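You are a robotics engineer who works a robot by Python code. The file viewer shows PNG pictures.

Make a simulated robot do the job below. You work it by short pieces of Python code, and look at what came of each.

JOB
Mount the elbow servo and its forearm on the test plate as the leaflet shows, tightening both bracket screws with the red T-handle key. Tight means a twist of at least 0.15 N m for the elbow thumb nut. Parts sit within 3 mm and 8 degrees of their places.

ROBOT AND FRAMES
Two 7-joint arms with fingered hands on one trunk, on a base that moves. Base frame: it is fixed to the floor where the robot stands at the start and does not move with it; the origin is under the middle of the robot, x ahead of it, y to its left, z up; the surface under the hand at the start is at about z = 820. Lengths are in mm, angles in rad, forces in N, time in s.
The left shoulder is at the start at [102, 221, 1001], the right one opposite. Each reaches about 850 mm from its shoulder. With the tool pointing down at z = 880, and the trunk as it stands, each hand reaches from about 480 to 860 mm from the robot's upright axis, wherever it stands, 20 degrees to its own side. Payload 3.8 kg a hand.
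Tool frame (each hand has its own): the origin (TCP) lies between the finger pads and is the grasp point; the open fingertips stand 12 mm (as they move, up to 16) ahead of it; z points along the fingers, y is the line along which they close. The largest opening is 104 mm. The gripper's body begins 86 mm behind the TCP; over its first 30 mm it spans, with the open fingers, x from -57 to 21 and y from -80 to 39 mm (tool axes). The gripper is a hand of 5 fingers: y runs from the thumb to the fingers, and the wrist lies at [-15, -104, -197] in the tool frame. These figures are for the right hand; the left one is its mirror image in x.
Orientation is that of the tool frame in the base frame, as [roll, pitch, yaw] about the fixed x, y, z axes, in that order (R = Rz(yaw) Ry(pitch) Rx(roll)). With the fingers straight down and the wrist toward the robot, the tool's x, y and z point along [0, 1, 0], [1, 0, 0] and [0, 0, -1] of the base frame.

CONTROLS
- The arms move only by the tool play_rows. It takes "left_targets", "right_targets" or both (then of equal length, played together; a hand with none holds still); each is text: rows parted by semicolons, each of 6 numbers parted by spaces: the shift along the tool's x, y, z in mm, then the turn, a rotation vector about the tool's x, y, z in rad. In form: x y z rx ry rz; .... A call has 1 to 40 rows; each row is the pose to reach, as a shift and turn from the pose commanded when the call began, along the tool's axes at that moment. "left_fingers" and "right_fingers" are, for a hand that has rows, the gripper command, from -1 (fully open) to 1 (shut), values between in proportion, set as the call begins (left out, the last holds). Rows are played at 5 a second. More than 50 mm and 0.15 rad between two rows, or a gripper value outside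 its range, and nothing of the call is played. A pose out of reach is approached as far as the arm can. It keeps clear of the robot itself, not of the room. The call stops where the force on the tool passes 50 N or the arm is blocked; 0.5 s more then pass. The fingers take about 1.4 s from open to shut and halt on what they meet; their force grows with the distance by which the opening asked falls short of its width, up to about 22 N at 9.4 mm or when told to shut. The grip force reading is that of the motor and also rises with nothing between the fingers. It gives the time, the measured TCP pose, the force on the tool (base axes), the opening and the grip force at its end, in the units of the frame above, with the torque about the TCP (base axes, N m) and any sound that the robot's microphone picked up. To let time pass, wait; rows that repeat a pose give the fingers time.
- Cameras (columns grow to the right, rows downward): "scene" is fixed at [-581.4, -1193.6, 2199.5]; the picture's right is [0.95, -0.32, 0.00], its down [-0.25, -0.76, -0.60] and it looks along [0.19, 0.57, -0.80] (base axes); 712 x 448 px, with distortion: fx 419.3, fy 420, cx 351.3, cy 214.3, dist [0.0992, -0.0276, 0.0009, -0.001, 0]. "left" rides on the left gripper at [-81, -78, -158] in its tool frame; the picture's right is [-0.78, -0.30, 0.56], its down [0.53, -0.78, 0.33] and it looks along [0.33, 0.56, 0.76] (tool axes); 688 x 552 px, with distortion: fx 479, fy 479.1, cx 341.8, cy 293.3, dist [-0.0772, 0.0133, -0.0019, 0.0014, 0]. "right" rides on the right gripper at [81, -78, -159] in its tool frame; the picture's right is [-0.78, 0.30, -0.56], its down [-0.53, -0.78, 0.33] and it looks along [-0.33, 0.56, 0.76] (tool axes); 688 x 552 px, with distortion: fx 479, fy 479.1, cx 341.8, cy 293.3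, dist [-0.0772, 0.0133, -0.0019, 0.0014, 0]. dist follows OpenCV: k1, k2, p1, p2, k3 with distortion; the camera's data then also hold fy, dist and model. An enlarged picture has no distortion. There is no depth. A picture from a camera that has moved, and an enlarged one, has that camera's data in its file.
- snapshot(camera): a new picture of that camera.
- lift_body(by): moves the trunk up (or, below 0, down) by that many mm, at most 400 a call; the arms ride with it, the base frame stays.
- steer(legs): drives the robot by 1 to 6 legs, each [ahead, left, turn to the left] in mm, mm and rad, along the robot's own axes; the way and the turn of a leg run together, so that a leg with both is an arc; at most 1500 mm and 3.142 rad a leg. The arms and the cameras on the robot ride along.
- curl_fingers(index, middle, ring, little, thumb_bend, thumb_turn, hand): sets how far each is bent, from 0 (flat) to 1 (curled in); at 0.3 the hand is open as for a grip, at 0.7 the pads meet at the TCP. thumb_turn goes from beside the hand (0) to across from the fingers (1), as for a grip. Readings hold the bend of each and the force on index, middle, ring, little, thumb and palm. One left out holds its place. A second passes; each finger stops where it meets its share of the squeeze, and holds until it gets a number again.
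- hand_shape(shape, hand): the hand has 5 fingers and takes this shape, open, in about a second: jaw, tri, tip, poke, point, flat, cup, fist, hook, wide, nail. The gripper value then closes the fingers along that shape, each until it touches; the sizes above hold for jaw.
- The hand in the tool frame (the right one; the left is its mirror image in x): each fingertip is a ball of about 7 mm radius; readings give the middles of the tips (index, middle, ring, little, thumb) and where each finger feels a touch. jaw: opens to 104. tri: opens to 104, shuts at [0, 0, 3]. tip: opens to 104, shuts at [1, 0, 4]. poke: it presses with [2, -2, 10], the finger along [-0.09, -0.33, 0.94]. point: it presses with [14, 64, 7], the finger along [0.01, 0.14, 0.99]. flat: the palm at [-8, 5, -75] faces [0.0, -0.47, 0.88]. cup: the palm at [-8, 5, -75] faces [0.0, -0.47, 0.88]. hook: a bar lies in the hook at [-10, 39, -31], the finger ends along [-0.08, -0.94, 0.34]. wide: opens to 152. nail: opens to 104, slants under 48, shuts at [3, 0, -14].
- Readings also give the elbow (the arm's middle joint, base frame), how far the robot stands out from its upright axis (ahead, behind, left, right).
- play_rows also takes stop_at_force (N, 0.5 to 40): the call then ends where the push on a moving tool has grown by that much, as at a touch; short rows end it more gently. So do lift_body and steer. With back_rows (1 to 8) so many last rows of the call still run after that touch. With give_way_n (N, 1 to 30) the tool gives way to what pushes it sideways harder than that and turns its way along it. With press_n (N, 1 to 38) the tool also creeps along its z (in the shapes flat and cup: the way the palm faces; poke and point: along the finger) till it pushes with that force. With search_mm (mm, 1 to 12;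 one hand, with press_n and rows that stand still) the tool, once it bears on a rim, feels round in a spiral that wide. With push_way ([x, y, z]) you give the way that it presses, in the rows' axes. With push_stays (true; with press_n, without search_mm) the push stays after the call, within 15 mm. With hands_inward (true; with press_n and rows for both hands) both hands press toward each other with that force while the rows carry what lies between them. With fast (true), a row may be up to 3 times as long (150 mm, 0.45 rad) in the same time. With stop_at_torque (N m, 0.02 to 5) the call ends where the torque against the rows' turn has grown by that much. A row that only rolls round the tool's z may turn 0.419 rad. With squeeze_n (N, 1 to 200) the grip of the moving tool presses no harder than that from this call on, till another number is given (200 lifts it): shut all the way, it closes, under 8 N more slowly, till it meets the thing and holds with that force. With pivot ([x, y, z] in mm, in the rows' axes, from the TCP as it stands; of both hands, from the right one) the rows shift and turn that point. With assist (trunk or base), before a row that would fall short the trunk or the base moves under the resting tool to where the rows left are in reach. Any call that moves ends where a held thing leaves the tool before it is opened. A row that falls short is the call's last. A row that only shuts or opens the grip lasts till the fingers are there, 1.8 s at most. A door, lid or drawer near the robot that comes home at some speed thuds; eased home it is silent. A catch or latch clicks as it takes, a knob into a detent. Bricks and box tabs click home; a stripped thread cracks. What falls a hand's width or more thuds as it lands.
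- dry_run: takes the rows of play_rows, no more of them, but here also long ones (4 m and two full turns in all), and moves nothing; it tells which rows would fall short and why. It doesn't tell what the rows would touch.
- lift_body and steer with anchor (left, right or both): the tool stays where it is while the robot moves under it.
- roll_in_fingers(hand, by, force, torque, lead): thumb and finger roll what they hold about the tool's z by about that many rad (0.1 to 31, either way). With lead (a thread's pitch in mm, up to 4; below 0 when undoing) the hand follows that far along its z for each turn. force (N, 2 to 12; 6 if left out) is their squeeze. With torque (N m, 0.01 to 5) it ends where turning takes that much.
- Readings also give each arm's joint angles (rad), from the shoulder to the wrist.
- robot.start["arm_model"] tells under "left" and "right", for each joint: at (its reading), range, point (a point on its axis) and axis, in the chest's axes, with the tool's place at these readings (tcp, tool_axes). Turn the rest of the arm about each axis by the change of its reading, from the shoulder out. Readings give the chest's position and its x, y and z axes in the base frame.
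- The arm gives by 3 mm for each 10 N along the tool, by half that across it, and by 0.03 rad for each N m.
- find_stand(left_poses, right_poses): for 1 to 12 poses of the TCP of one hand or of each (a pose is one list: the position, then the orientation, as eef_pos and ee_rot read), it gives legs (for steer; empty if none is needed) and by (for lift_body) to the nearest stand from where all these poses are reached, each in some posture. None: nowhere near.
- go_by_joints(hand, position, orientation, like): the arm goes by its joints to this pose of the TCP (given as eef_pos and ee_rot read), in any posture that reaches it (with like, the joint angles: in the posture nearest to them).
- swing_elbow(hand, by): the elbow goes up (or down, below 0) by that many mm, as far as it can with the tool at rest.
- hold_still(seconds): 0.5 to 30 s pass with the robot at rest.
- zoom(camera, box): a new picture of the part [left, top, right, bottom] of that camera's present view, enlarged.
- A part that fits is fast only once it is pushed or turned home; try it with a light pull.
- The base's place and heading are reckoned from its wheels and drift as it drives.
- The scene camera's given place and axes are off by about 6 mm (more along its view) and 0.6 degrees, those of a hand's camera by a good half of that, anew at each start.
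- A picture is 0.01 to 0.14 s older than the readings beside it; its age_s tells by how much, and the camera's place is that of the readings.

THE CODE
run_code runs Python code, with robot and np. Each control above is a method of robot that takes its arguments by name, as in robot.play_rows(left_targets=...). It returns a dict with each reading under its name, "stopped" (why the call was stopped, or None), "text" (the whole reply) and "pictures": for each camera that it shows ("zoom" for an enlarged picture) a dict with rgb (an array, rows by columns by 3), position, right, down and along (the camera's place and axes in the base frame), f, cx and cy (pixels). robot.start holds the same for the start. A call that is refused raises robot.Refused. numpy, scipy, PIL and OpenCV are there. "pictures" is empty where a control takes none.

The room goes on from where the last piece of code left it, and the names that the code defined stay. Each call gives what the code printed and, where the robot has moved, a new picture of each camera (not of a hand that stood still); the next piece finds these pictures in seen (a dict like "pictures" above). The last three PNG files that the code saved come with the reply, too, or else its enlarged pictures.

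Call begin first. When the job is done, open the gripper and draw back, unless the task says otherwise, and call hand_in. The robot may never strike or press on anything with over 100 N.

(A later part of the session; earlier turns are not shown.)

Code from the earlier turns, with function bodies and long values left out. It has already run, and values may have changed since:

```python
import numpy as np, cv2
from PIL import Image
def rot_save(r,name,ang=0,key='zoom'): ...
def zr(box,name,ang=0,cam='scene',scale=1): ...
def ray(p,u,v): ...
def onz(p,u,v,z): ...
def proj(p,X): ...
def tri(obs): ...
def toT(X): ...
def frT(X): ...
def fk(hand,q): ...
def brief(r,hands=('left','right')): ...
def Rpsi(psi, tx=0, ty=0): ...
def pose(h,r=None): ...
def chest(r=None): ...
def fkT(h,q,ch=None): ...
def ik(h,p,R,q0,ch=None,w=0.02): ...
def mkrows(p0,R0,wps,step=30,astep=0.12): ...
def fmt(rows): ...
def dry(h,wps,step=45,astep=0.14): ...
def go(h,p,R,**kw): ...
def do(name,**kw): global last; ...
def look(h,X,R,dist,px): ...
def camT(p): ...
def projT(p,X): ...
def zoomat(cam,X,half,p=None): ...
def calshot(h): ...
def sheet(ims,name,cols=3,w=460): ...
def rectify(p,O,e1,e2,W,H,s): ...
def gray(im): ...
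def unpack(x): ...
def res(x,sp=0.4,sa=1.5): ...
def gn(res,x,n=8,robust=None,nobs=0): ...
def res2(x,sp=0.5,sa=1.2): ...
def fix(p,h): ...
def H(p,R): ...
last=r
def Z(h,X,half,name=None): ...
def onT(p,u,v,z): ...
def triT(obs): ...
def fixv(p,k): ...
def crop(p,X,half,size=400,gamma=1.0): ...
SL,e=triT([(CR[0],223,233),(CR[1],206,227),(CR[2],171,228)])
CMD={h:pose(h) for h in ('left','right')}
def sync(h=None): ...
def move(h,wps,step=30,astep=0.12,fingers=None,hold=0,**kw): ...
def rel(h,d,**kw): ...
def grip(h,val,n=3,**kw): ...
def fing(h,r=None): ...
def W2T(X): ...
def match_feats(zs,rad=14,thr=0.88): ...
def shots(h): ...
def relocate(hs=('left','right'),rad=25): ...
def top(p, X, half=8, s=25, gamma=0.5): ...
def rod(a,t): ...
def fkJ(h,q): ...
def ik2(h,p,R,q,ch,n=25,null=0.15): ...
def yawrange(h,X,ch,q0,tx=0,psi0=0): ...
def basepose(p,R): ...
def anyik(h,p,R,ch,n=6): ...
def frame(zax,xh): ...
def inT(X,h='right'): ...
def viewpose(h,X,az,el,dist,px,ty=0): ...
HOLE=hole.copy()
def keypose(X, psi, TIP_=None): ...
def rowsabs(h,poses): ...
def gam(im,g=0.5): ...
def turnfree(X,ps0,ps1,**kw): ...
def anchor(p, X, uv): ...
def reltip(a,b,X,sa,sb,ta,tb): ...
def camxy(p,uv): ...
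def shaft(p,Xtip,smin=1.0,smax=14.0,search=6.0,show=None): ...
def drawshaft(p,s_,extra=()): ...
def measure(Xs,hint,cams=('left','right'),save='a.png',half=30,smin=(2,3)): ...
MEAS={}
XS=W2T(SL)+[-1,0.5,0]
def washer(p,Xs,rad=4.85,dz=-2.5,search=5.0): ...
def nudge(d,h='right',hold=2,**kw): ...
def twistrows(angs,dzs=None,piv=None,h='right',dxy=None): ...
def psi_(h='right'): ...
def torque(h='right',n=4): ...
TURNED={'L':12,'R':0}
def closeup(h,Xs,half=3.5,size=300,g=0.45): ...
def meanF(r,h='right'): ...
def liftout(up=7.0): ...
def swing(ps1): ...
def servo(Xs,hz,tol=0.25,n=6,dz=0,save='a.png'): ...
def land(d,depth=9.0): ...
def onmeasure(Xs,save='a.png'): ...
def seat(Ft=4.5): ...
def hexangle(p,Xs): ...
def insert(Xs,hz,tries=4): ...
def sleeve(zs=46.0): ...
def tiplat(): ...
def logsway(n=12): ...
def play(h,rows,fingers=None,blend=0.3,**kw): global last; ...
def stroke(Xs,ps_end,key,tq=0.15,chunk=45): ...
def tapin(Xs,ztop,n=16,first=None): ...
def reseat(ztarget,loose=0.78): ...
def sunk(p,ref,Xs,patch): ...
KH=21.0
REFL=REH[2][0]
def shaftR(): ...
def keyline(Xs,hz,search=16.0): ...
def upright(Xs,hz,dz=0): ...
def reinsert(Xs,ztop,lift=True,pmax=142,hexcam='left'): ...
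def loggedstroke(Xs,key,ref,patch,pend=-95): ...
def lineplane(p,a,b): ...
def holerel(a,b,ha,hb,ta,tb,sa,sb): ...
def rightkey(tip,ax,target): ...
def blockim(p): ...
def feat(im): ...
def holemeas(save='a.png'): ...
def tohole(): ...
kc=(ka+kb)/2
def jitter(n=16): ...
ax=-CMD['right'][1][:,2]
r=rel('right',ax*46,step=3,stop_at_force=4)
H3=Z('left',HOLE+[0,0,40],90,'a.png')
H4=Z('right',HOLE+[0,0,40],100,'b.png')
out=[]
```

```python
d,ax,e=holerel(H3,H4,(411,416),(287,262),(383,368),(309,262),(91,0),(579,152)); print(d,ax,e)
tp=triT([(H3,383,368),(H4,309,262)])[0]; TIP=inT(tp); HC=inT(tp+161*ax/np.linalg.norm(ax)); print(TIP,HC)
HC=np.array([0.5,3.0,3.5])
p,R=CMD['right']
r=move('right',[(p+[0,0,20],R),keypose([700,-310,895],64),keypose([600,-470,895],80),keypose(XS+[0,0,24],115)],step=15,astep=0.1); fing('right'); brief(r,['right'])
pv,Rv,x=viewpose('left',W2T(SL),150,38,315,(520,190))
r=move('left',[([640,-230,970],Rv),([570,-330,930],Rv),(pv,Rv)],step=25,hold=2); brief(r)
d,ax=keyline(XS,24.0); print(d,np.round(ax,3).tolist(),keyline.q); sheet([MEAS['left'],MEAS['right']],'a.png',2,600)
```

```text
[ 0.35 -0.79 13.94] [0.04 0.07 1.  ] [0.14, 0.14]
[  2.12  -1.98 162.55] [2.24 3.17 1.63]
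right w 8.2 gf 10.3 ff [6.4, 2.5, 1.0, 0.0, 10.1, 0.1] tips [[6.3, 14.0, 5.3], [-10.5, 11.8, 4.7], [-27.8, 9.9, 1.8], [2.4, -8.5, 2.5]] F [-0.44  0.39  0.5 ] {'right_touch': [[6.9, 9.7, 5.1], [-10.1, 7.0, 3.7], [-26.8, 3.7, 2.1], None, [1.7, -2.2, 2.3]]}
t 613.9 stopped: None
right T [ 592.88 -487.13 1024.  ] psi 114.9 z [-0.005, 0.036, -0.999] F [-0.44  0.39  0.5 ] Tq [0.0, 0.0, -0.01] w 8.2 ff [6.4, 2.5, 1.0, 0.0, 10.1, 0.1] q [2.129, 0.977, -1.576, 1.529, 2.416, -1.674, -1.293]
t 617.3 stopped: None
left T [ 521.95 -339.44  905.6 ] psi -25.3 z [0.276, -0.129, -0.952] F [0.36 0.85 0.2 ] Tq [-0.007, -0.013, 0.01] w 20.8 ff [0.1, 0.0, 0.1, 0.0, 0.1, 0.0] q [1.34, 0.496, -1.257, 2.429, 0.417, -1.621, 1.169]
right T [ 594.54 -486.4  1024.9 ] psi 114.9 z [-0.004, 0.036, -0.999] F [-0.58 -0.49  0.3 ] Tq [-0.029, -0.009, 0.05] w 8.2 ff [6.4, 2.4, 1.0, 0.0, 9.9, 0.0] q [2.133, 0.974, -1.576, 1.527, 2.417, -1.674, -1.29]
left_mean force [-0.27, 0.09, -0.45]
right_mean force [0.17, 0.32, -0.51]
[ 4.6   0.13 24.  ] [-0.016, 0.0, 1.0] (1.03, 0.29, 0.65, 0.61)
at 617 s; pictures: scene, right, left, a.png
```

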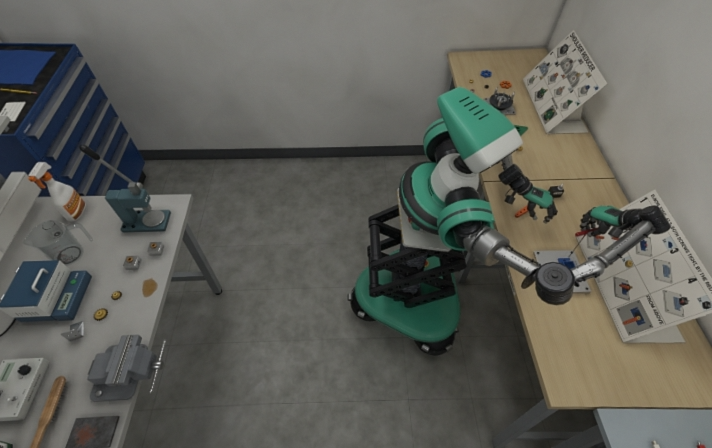

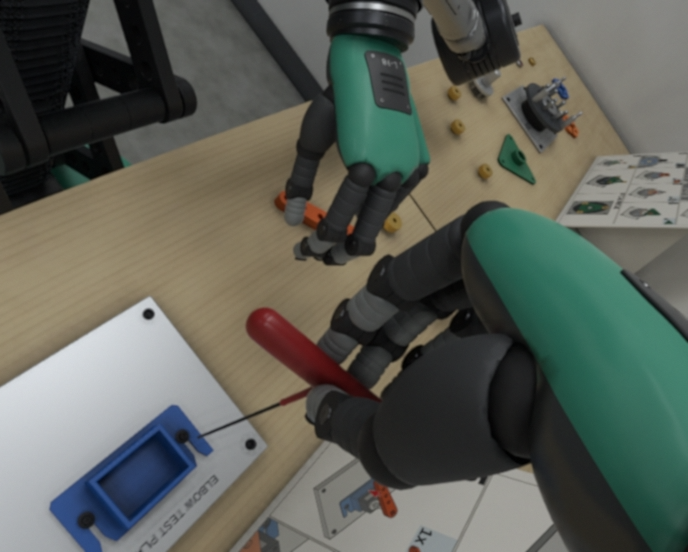

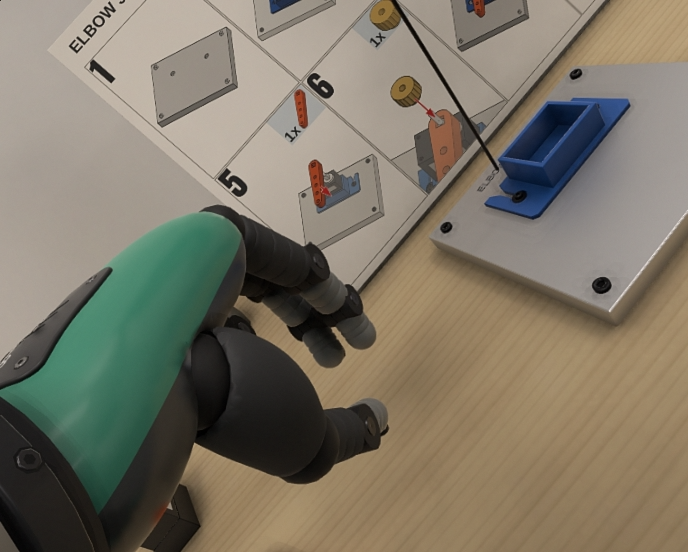

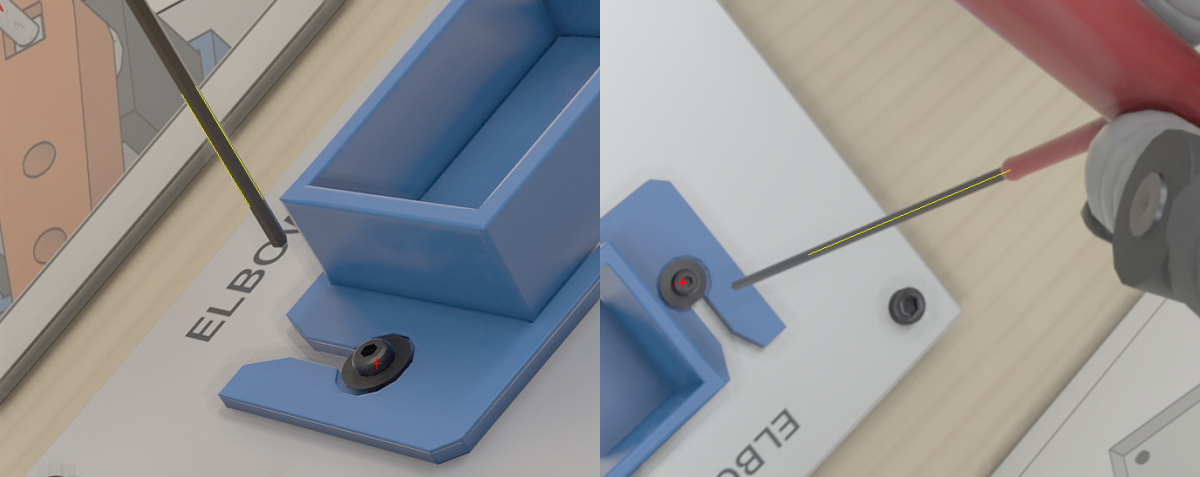

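```python
def reinsert(Xs,ztop,lift=True,pmax=146,hexcam='left'):
    if lift:
        z=CMD['right'][0][2]; play('right',twistrows([3,6,6,6,6,6,6,6],[0,0,1.5,3,6,11,16,ztop+21-z]),blend=0)
        r=swing(115)
        if r['stopped']: print(r['stopped']); return False,ztop
    hz=CMD['right'][0][2]-ztop
    if upright(Xs,hz) is None: return False,ztop
    ha=hexangle(Z(hexcam,Xs+[0,0,1],24),Xs); print(' hex',ha,'sleeve',shaftR()[1][1],last['right_finger forces'])
    if ha is None or not 3.3<ha[1]<4.7: return False,ztop
    HEXLOG.append(ha[0])
    ps=pmax-((pmax-(ha[0]-KH))%60); 
    if abs(ps-psi_())>1: swing(ps)
    if upright(Xs,hz,dz=5-hz) is None: return False,ztop
    d=servo(Xs,5.0,tol=0.3,n=3,save=None)
    if d is None: return False,ztop
    r=nudge([0,0,-9],step=1,hold=0,stop_at_force=1.5)
    if not r['stopped']: print('no touch'); return False,ztop
    d,ax,info=onmeasure(Xs); e=np.hypot(*d[:2]); zt=CMD['right'][0][2]; print(' psi %.1f touch z %.1f'%(psi_(),zt),d[:2])
    if min(x[1] for x in info)<0.08: 
        nudge([0,0,9],hold=1); return False,ztop
    if e<0.6:
        seat(3.0); angs=[4,8,4,0,-4,-8,-4,0,0,0,0]
        r=play('right',twistrows(angs),blend=0); print('   twist F %.1f'%meanF(r)[2]); d,ax,info=onmeasure(Xs); e=np.hypot(*d[:2])
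        if e<0.5:
            seat(3.5); sh=np.array([1.5,-1.5]); angs=[0,5,10,5,0,-5,-10,-5,0,0]
            r=play('right',twistrows(angs,dxy=[sh]*len(angs)),blend=0); d,ax,info=onmeasure(Xs); e=np.hypot(*d[:2]); print('   test d',d[:2],'z %.1f'%pose('right')[0][2])
            if e<0.6: nudge([-sh[0],-sh[1],0],hold=0); return True,ztop
    if e<2.5: ztop=zt-0.3
    elif e>=4: ztop=zt+2.3
    return tapin(Xs,ztop,first=d)
HEXLOG=[]; KH=21
ok,ztop=reinsert(XS,1003.5,lift=False); print(ok,ztop)
if ok: seat()
```

```text
keyline [ 4.79  0.12 22.08] [-0.019, -0.002, 1.0] (1.04, 0.3, 0.66, 0.61)
 hex (np.float64(38.00852171738158), np.float64(3.97125), np.complex128(-0.11-0j)) sleeve [469.77 195.38] [6.4, 2.5, 1.0, 0.1, 9.9, 0.0]
 keyline [ 0.35  0.28 22.08] [-0.002, -0.0, 1.0] (1.05, 0.43, 0.59, 0.61)
  servo [ 0.74 -0.03] [-0.  0.] [(0.68, 0.354, 2.15), (0.73, 0.31, 2.1)]
  servo [ 0.08 -0.07] [-0.  0.] [(0.69, 0.341, 2.15), (0.74, 0.315, 2.15)]
 psi 137.2 touch z 1004.3 [-0.23 -0.27]
 seated F 3.05 z 1004.0999999999999
   twist F 0.0
 seated F 3.01 z 1002.8999999999999
   test d [ 0.08 -0.44] z 1002.3
True 1003.5
 seated F 4.72 z 1001.9999999999999
at 637 s; pictures: scene, right, a.png
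```

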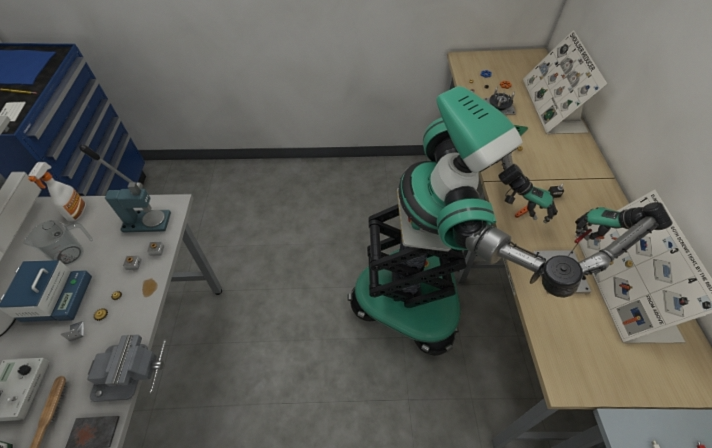

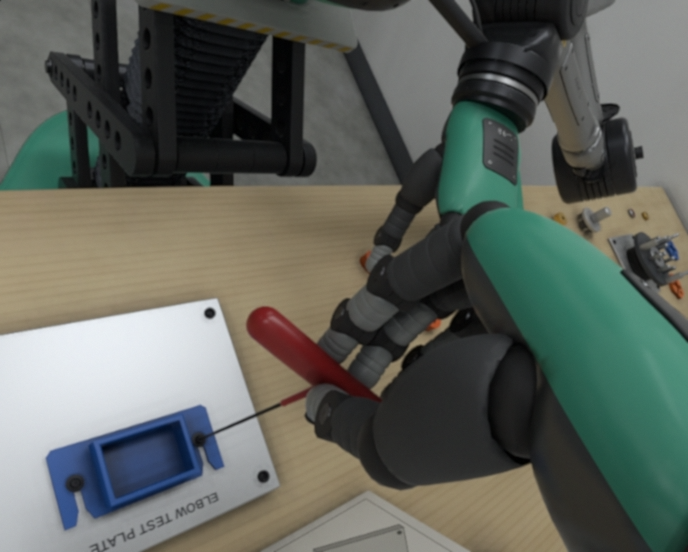

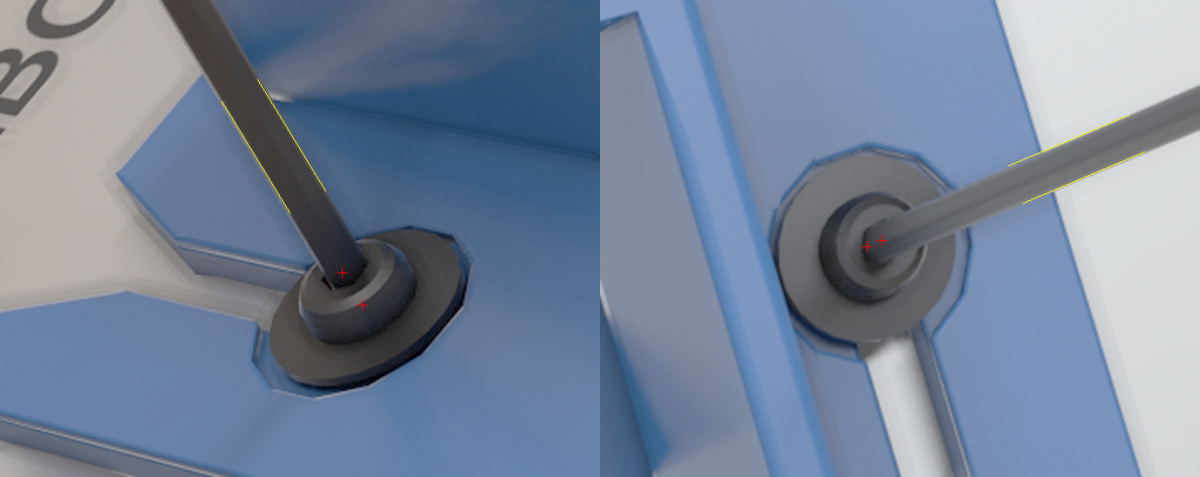

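```python
ims=[];Ts=[]
print('sunk',sunk(Z('left',XS+[0,0,5],30),REFL,XS,(60,300,60,300))[:3])
for i in range(15):
    ps=psi_(); r=play('right',twistrows([-5,-10]),blend=0,stop_at_torque=0.15); TURNED['L']+=ps-psi_()
    im=closeup('left',XS,2.5,260).copy(); cv2.putText(im,'%.0f'%psi_(),(5,250),0,0.7,(255,0,0),2); ims.append(im); Ts.append((round(psi_()),r['right_wrist_torque'][2],r['right_force'][2]))
    if r['stopped']: print(r['stopped']); break
print(Ts); fing('right'); print('sunk',sunk(Z('left',XS+[0,0,5],30),REFL,XS,(60,300,60,300))[:3])
sheet(ims,'a.png',5,260)
```

```text
sunk (np.float64(0.38829756050643605), array([ 0.4, -0.3]), 0.9940610527992249)
[(127, 0.01, 5.0), (117, 0.04, 6.1), (107, -0.02, 6.4), (97, 0.03, 6.0), (87, 0.01, 4.4), (77, 0.0, 5.2), (67, 0.01, 6.3), (57, 0.01, 3.3), (47, 0.03, 4.4), (37, 0.01, 6.2), (27, 0.02, 3.8), (17, 0.0, 4.1), (7, 0.01, 5.8), (-3, 0.05, 5.2), (-13, 0.01, 5.5)]
right w 8.1 gf 12.1 ff [7.3, 3.3, 1.5, 0.1, 12.6, 0.0] tips [[6.4, 16.3, 4.7], [-11.1, 13.8, 4.1], [-27.8, 9.9, 1.8], [2.4, -8.5, 2.5]] F [-0.69  0.2   5.5 ] {'right_touch': [[7.2, 9.9, 4.2], [-9.5, 8.2, 3.9], [-27.2, 4.4, 0.4], None, [1.2, -3.9, 3.1]]}
sunk (np.float64(0.4565141337808423), array([ 0.5, -0.3]), 0.9943464398384094)
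at 649 s; pictures: scene, right, a.png
```

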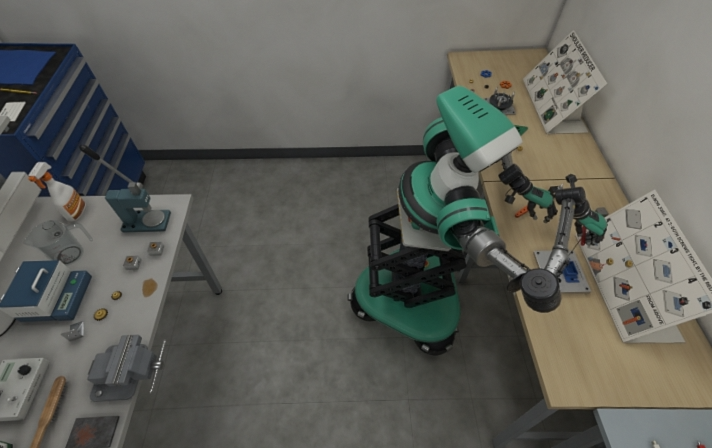

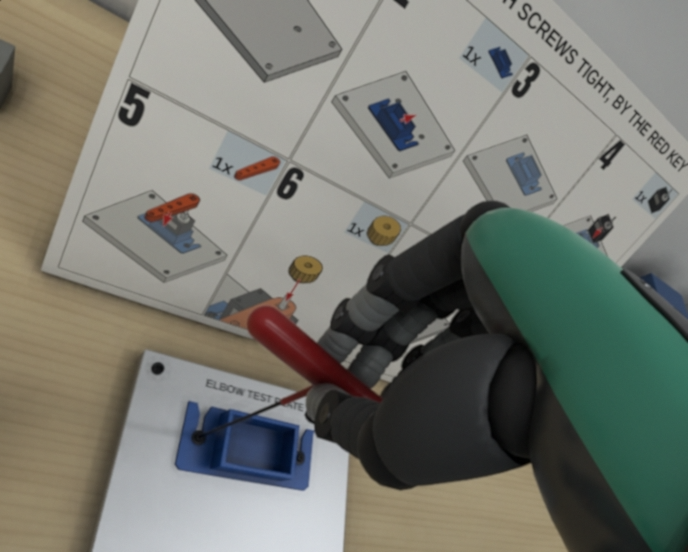

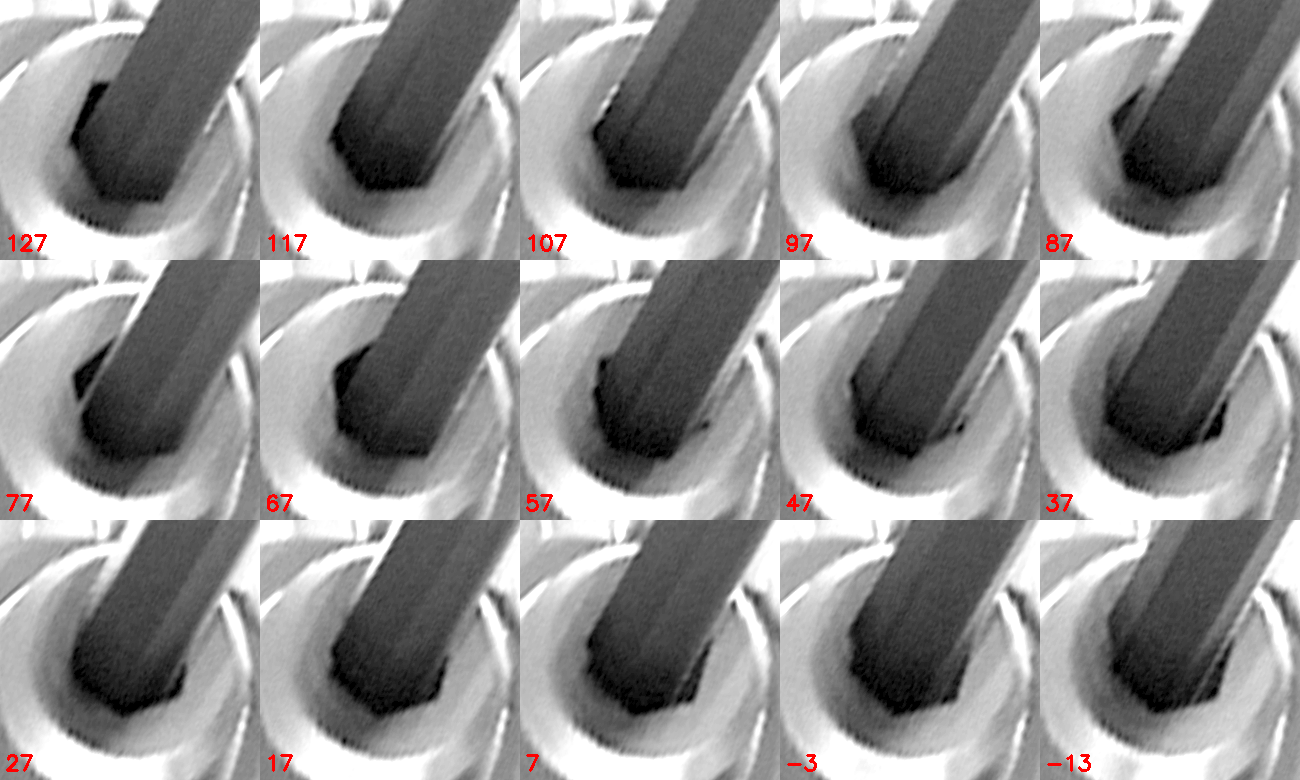

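```python
def depthinfo():
    r=do('hold_still',seconds=0.6); print('   cmd z %.1f meas %.1f'%(CMD['right'][0][2],pose('right')[0][2]),'F',meanF(r),r['right_finger forces'],'sleeve',shaftR()[1][1])
depthinfo()
for i in range(3):
    nudge([0,0,-0.9],hold=1); depthinfo()
ims=[];Ts=[]
for i in range(6):
    ps=psi_(); r=play('right',twistrows([-5,-10]),blend=0,stop_at_torque=0.15); TURNED['L']+=ps-psi_()
    im=closeup('left',XS,2.5,260).copy(); cv2.putText(im,'%.0f'%psi_(),(5,250),0,0.7,(255,0,0),2); ims.append(im); Ts.append((round(psi_()),r['right_wrist_torque'][2],r['right_force'][2]))
    if r['stopped']: print(r['stopped']); break
print(Ts); depthinfo(); fing('right'); print('sunk',sunk(Z('left',XS+[0,0,5],30),REFL,XS,(60,300,60,300))[:3])
sheet(ims,'a.png',3,260)
```

```text
cmd z 999.6 meas 1001.0 F [0.   0.39 5.48] [7.3, 3.3, 1.3, 0.0, 12.6, 0.0] sleeve [472.4 190.4]
   cmd z 998.7 meas 1001.0 F [-0.46  0.27  5.16] [7.4, 3.4, 1.2, 0.1, 12.6, 0.0] sleeve [472.42 190.44]
   cmd z 997.8 meas 1000.8 F [ 0.06 -0.1   7.48] [7.4, 3.5, 1.3, 0.0, 13.1, 0.0] sleeve [473.84 190.86]
   cmd z 996.9 meas 1000.6 F [-0.14  0.05  9.29] [7.5, 3.4, 1.3, 0.1, 13.5, 0.0] sleeve [474.96 191.38]
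[(-23, 0.05, 9.3), (-33, -0.01, 8.7), (-43, 0.06, 9.7), (-53, 0.03, 8.7), (-63, 0.03, 7.0), (-73, 0.03, 9.4)]
   cmd z 996.9 meas 1000.8 F [-0.25  0.11  7.9 ] [7.4, 3.4, 1.4, 0.1, 13.0, 0.0] sleeve [475.06 187.48]
right w 8.1 gf 12.3 ff [7.4, 3.4, 1.4, 0.1, 13.0, 0.0] tips [[6.4, 16.3, 4.7], [-11.1, 13.8, 4.1], [-27.8, 9.9, 1.8], [2.4, -8.5, 2.5]] F [-0.25  0.11  7.9 ] {'right_touch': [[7.3, 10.4, 4.8], [-10.0, 8.2, 2.6], [-27.3, 5.0, 0.2], None, [0.9, -3.1, 2.8]]}
sunk (np.float64(0.5609996812004557), array([ 0.6, -0.4]), 0.9931830167770386)
at 658 s; pictures: scene, right, a.png
```

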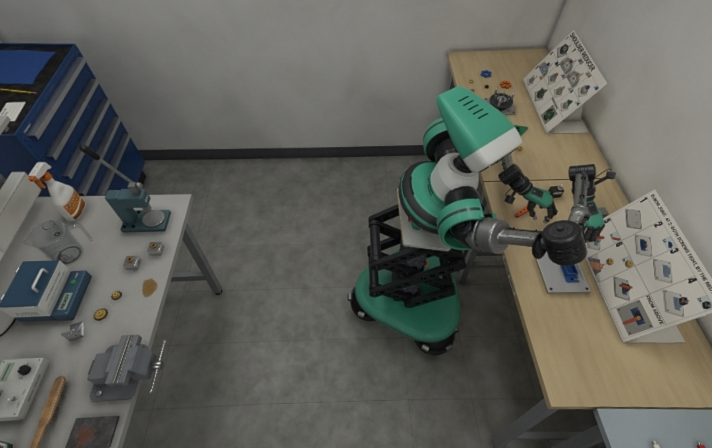

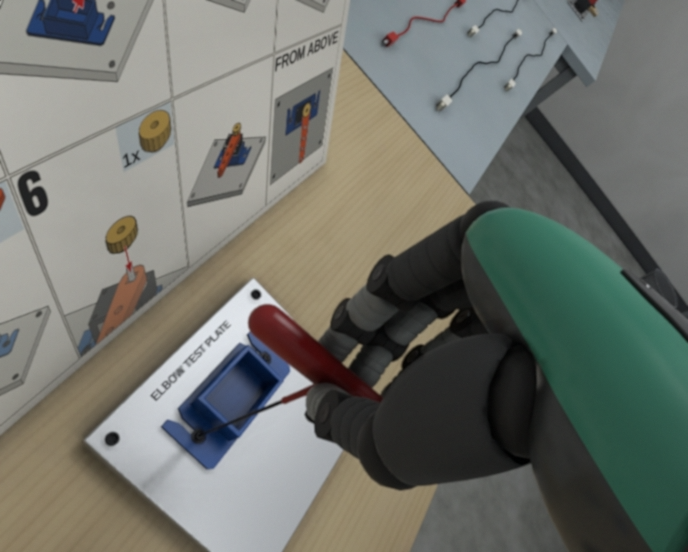

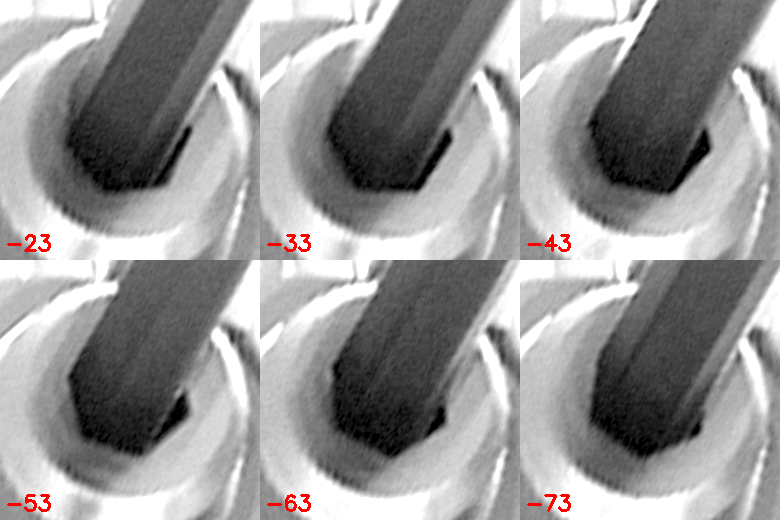

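```python
for i in range(3):
    nudge([0,0,-1.0],hold=1); depthinfo()
ims=[closeup('left',XS,2.5,260)]
for i in range(3):
    ps=psi_(); r=play('right',twistrows([-2.5,-5,-7.5,-10]),blend=0,stop_at_torque=0.15); TURNED['L']+=ps-psi_()
    T,F=torque(n=6); print(round(psi_()),np.round(T,3).tolist(),F,last['right_finger forces'])
    im=closeup('left',XS,2.5,260).copy(); cv2.putText(im,'%.0f'%psi_(),(5,250),0,0.7,(255,0,0),2); ims.append(im)
    if r['stopped']: print(r['stopped']); break
depthinfo(); fing('right'); print('sunk',sunk(Z('left',XS+[0,0,5],30),REFL,XS,(60,300,60,300))[:3])
sheet(ims,'a.png',4,300)
```

```text
cmd z 995.9 meas 1000.6 F [0.27 0.07 9.8 ] [7.4, 3.4, 1.6, 0.0, 13.0, 0.0] sleeve [476.04 186.76]
   cmd z 994.9 meas 999.7 F [-0.26  0.41 11.64] [7.7, 3.2, 1.5, 0.0, 13.0, 0.0] sleeve [476.57 186.7 ]
   cmd z 993.9 meas 997.6 F [ 0.14 -0.05 10.24] [6.9, 2.8, 1.9, 0.0, 11.2, 0.0] sleeve [484.32 182.3 ]
-83 [0.011, -0.009, 0.007] [ 0.06  0.06 -0.14] [5.1, 0.1, 0.1, 0.6, 6.1, 0.0]
-93 [0.01, -0.016, 0.018] [ 0.1  -0.04 -0.41] [5.1, 0.0, 0.2, 0.7, 5.8, 0.0]
-103 [-0.0, 0.012, 0.022] [ 0.08 -0.06 -0.17] [5.1, 0.1, 0.1, 0.7, 5.9, 0.0]
   cmd z 993.9 meas 994.2 F [ 0.01 -0.05 -0.49] [5.1, 0.0, 0.0, 0.7, 5.9, 0.1] sleeve [553.   134.89]
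right w 0.0 gf 5.7 ff [5.1, 0.0, 0.0, 0.7, 5.9, 0.1] tips [[5.7, 10.4, 4.2], [-11.0, 9.1, 2.7], [-28.2, 8.2, -0.4], [1.3, -1.1, 0.2]] F [ 0.01 -0.05 -0.49] {'right_touch': [[5.7, 10.5, -1.8], None, None, [-38.2, 5.5, -12.9], [1.6, 3.2, -3.1]]}
sunk (np.float64(0.5113251085854558), array([ 0.55, -0.35]), 0.9946017861366272)
at 675 s; pictures: scene, right, a.png
```

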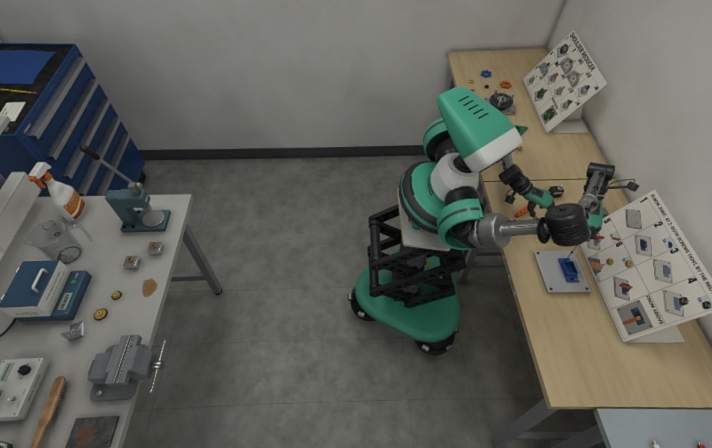

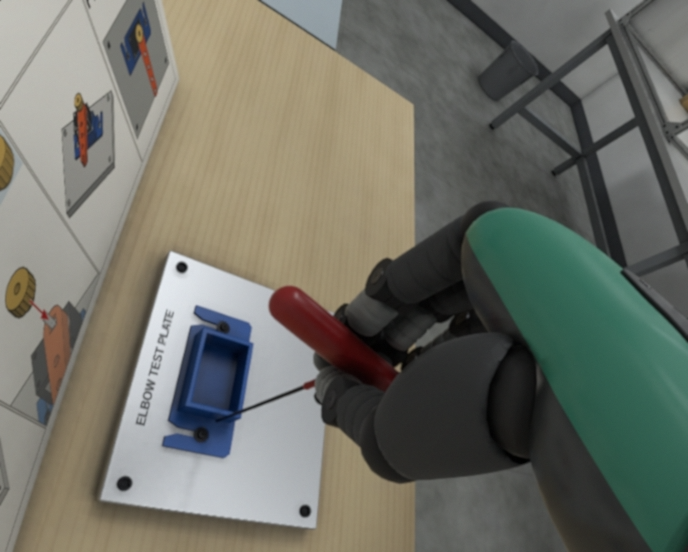

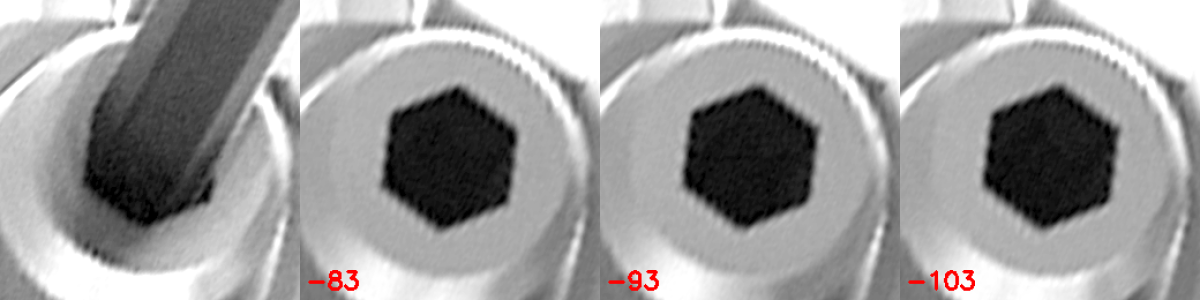

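```python
import inspect
print(pose('right')); print(CMD['right'])
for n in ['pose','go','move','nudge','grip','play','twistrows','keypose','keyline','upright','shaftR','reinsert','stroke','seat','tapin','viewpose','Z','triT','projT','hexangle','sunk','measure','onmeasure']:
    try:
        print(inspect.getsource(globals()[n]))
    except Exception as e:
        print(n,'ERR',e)
```

```text
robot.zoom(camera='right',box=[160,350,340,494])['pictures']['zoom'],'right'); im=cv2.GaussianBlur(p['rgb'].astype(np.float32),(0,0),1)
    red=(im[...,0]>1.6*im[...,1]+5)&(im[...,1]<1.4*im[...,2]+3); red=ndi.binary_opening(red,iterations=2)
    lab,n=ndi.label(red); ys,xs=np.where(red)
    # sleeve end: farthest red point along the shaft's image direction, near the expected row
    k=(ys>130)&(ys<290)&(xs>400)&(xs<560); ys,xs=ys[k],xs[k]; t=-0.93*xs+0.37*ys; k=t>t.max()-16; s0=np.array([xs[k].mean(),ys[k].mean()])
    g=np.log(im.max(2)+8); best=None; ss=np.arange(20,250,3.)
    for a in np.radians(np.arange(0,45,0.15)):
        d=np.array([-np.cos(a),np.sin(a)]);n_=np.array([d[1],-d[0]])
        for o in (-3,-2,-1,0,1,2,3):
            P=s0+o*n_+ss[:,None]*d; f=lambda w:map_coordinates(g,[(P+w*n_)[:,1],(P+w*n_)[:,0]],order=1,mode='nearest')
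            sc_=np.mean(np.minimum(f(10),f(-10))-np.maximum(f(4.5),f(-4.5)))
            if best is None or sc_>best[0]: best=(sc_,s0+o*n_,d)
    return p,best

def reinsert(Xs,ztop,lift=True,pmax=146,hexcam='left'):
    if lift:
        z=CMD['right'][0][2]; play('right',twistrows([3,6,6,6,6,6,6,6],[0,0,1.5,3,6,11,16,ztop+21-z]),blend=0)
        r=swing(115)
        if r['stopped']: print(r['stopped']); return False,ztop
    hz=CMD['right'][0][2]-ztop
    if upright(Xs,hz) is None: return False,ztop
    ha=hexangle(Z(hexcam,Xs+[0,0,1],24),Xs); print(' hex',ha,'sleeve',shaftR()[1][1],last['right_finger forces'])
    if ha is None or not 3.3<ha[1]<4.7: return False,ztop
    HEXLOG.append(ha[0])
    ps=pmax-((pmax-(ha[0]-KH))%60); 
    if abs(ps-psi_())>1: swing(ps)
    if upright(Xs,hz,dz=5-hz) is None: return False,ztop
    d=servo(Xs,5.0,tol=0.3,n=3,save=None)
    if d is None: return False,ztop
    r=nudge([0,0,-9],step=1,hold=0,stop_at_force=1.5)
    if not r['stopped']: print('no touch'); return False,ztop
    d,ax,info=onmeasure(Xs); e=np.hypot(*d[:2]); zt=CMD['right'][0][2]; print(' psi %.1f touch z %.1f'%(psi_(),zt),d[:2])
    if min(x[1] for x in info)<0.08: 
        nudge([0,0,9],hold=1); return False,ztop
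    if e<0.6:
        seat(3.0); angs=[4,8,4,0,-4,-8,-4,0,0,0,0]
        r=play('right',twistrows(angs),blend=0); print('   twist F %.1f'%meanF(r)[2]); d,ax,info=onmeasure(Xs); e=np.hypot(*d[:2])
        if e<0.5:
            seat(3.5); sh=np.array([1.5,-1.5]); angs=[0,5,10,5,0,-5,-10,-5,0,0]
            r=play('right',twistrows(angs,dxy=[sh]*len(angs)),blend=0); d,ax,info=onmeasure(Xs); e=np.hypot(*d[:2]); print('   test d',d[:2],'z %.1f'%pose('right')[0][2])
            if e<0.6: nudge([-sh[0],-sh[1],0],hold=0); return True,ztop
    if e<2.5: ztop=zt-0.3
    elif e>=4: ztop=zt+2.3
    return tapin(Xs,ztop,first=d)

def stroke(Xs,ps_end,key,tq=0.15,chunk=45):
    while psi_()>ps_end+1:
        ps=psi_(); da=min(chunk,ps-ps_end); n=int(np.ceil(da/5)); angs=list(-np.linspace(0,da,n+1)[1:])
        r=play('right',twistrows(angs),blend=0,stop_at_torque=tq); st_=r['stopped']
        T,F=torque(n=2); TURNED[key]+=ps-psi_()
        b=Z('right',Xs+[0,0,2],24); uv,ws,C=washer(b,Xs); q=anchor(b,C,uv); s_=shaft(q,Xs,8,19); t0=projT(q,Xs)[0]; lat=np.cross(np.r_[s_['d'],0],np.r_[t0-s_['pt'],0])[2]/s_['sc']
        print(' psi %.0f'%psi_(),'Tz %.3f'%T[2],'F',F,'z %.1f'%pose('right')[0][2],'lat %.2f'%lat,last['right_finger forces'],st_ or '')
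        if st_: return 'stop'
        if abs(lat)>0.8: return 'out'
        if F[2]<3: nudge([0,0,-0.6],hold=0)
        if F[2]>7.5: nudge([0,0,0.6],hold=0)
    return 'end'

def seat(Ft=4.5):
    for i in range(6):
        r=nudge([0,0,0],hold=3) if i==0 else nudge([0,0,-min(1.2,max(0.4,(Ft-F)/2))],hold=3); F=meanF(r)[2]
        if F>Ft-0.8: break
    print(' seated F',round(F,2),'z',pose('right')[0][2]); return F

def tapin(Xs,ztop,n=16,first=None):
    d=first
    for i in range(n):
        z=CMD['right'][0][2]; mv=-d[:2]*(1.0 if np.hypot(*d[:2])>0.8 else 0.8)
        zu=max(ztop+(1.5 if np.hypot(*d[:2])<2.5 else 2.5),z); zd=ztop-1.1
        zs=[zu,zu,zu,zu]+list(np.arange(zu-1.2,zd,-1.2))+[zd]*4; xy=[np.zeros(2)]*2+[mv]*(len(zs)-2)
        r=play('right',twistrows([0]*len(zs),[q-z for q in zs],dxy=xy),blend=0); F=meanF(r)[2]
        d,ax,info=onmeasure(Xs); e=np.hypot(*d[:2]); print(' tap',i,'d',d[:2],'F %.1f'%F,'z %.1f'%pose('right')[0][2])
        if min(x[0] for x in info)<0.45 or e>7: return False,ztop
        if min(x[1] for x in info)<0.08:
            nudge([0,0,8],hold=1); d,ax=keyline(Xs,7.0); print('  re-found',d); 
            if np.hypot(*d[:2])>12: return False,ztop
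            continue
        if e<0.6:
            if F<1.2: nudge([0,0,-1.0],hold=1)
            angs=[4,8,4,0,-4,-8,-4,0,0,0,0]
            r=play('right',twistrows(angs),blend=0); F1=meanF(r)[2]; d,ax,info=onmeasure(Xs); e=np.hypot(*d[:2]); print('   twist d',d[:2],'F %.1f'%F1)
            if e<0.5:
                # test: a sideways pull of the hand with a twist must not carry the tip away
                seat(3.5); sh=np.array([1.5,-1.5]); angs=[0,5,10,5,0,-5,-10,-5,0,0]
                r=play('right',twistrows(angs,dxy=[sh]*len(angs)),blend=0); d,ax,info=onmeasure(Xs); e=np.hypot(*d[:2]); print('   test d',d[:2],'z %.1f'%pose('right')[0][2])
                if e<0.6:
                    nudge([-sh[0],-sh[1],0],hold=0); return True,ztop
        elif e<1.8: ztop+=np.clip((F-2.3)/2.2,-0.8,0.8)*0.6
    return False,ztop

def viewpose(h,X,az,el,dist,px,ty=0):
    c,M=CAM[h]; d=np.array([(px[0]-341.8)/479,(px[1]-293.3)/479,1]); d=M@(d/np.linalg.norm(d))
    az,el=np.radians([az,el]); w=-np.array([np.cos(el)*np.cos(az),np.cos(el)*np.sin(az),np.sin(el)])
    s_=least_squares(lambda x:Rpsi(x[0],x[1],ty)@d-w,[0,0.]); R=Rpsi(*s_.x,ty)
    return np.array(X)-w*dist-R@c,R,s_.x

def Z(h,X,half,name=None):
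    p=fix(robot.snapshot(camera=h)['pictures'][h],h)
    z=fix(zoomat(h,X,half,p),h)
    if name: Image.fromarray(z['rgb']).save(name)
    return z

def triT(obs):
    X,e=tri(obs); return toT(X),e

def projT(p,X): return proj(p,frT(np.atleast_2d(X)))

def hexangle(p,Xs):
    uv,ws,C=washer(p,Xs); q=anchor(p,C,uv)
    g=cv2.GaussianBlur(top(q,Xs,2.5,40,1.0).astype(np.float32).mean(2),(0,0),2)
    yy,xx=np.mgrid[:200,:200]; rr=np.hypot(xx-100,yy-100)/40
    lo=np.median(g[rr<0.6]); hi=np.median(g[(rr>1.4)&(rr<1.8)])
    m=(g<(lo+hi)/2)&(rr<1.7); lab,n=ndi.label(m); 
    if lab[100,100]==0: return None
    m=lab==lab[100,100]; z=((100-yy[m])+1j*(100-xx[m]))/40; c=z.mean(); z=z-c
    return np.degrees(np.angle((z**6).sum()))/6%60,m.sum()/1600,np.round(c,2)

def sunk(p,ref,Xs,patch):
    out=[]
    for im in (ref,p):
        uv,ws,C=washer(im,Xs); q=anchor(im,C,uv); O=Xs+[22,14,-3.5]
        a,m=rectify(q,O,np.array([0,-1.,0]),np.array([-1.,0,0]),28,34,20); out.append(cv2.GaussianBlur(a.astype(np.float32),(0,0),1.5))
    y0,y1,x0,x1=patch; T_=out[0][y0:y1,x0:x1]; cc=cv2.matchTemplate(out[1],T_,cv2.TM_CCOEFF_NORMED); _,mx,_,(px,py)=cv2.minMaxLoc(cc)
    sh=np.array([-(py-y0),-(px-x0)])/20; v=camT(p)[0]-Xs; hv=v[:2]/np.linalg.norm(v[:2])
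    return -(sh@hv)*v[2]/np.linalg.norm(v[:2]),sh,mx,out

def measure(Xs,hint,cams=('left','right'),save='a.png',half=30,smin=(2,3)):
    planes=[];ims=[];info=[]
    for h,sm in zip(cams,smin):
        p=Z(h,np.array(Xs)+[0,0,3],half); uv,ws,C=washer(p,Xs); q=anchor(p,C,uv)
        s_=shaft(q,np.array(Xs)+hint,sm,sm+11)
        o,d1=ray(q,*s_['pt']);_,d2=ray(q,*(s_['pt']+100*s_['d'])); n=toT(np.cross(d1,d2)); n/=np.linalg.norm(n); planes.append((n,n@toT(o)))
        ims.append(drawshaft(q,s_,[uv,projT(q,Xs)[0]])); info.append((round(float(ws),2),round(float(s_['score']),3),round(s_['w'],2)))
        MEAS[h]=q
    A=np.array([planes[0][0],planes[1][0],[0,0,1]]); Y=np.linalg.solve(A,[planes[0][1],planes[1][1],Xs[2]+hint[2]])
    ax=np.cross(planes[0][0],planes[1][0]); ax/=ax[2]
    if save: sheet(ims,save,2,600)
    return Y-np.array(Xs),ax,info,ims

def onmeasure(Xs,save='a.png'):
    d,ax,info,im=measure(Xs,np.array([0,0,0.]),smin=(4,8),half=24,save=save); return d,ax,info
at 675 s; pictures: none, as the robot has not moved
```

```python
print(pose('right')); print(CMD['right'])
```

```text
(array([ 589.2 , -479.69,  994.2 ]), array([[ 0.97, -0.22, -0.01],
       [-0.22, -0.97, -0.04],
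       [ 0.  ,  0.04, -1.  ]]))
(array([ 589.85, -481.  ,  993.94]), array([[ 0.98, -0.22, -0.01],
       [-0.22, -0.97, -0.04],
       [ 0.  ,  0.04, -1.  ]]))
at 675 s; pictures: none, as the robot has not moved
```

```python
for h in ['left','right','scene']:
    p=robot.snapshot(camera=h)['pictures'][h]; Image.fromarray(p['rgb']).save(h+'.png')
print(TIP,HC,XS)
```

```text
[  2.12  -1.98 162.55] [0.5 3.  3.5] [ 591.14 -483.76  839.72]
at 675 s; pictures: left.png, right.png, scene.png
```

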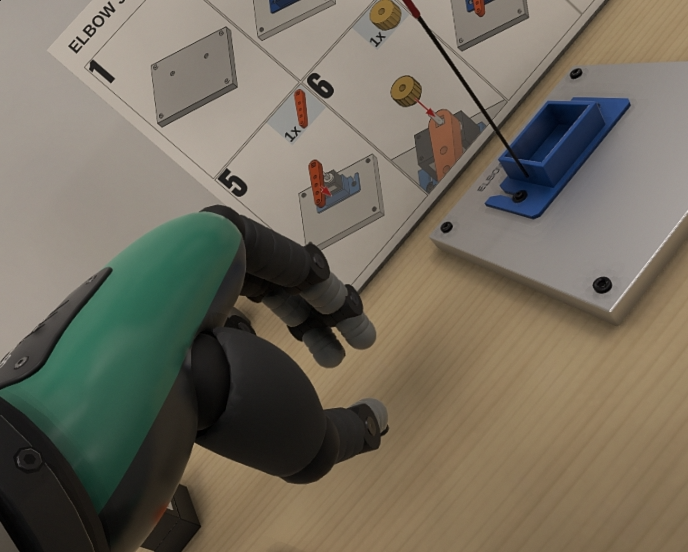

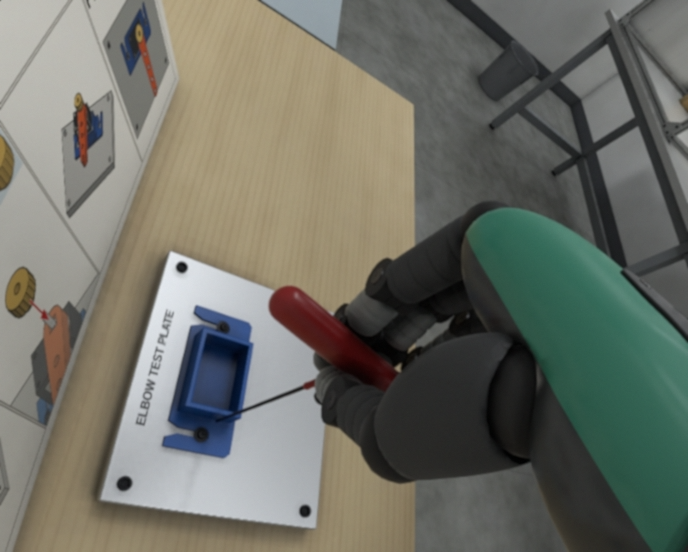

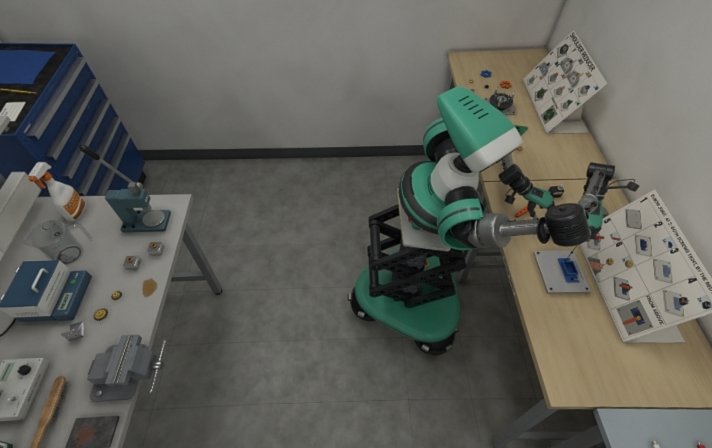

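```python
a=Z('left',XS+[-3,0,4],16); b=Z('right',XS+[-3,0,4],18)
c=robot.zoom(camera='right',box=[250,260,450,420])['pictures']['zoom']
Image.fromarray(gam(a['rgb'])).save('a.png');Image.fromarray(gam(b['rgb'])).save('b.png');Image.fromarray(gam(c['rgb'])).save('c.png')
print({k:v for k,v in last.items() if k.startswith('right_')})
```

```text
{'right_eef_pos': [419.9, -633.2, 994.2], 'right_ee_rot': [3.097, -0.001, -0.528], 'right_force': [0.1, 0.6, -0.7], 'right_wrist_torque': [0.0, 0.02, 0.01], 'right_grip_width': 0.0, 'right_gripper_force': 5.7, 'right_shape': 'fingers', 'right_bend': [0.68, 0.7, 0.69, 0.7, 0.73, 1.0], 'right_finger forces': [5.1, 0.0, 0.0, 0.7, 5.9, 0.1], 'right_fingertips': [[5.7, 10.4, 4.2], [-11.0, 9.1, 2.7], [-28.2, 8.2, -0.4], [-41.2, 9.5, -12.3], [1.3, -1.1, 0.2]], 'right_touch': [[5.7, 10.5, -1.8], None, None, [-38.2, 5.5, -12.9], [1.6, 3.2, -3.1]], 'right_joint angles': [2.583, 0.471, -2.182, 1.726, 1.972, -1.969, 2.742], 'right_elbow': [196.8, -707.1, 1248.2], 'right_mean force': [-0.01, -0.05, -0.49]}
at 675 s; pictures: a.png, b.png, c.png
```

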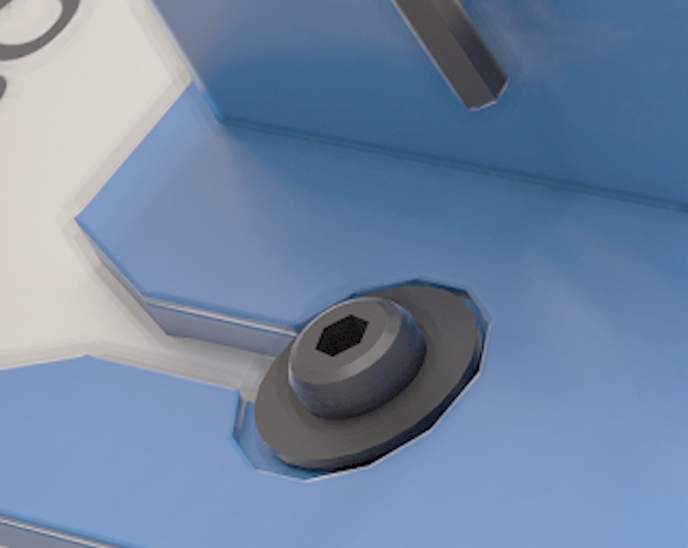

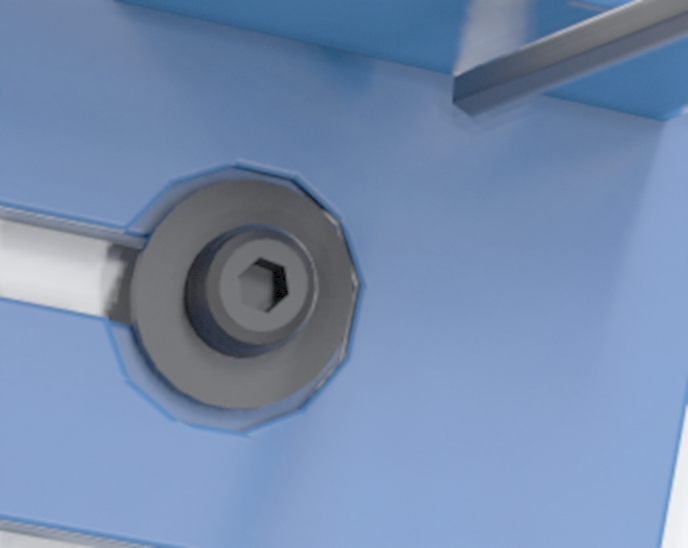

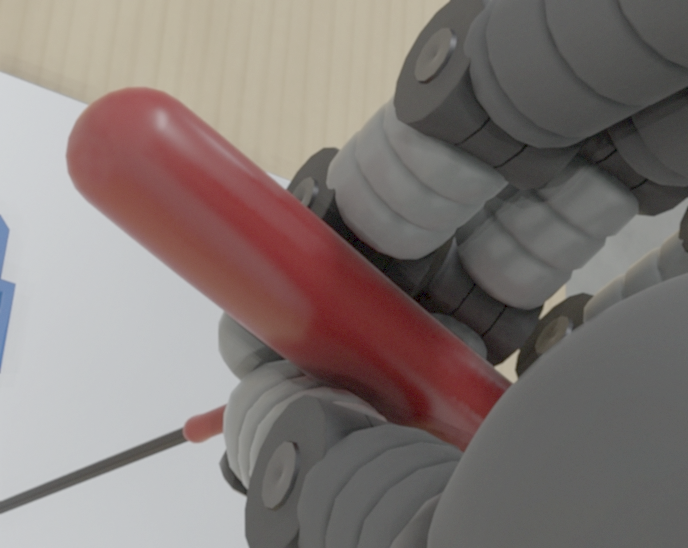

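```python
uva,wsa,C=washer(a,XS); uvb,wsb,C=washer(b,XS); A=anchor(a,C,uva); B=anchor(b,C,uvb)
tp,e=triT([(A,487,97),(B,464,93)]); print(tp,tp-XS,e,wsa,wsb)
a2=Z('left',tp+[0,0,55],95); b2=Z('right',tp+[0,0,40],75)
Image.fromarray(gam(a2['rgb'])).save('a.png');Image.fromarray(gam(b2['rgb'])).save('b.png')
```

```text
[ 586.39 -492.32  846.55] [-4.74 -8.55  6.84] [0.09, 0.09] 0.7497282 0.8302375
at 675 s; pictures: a.png, b.png
```

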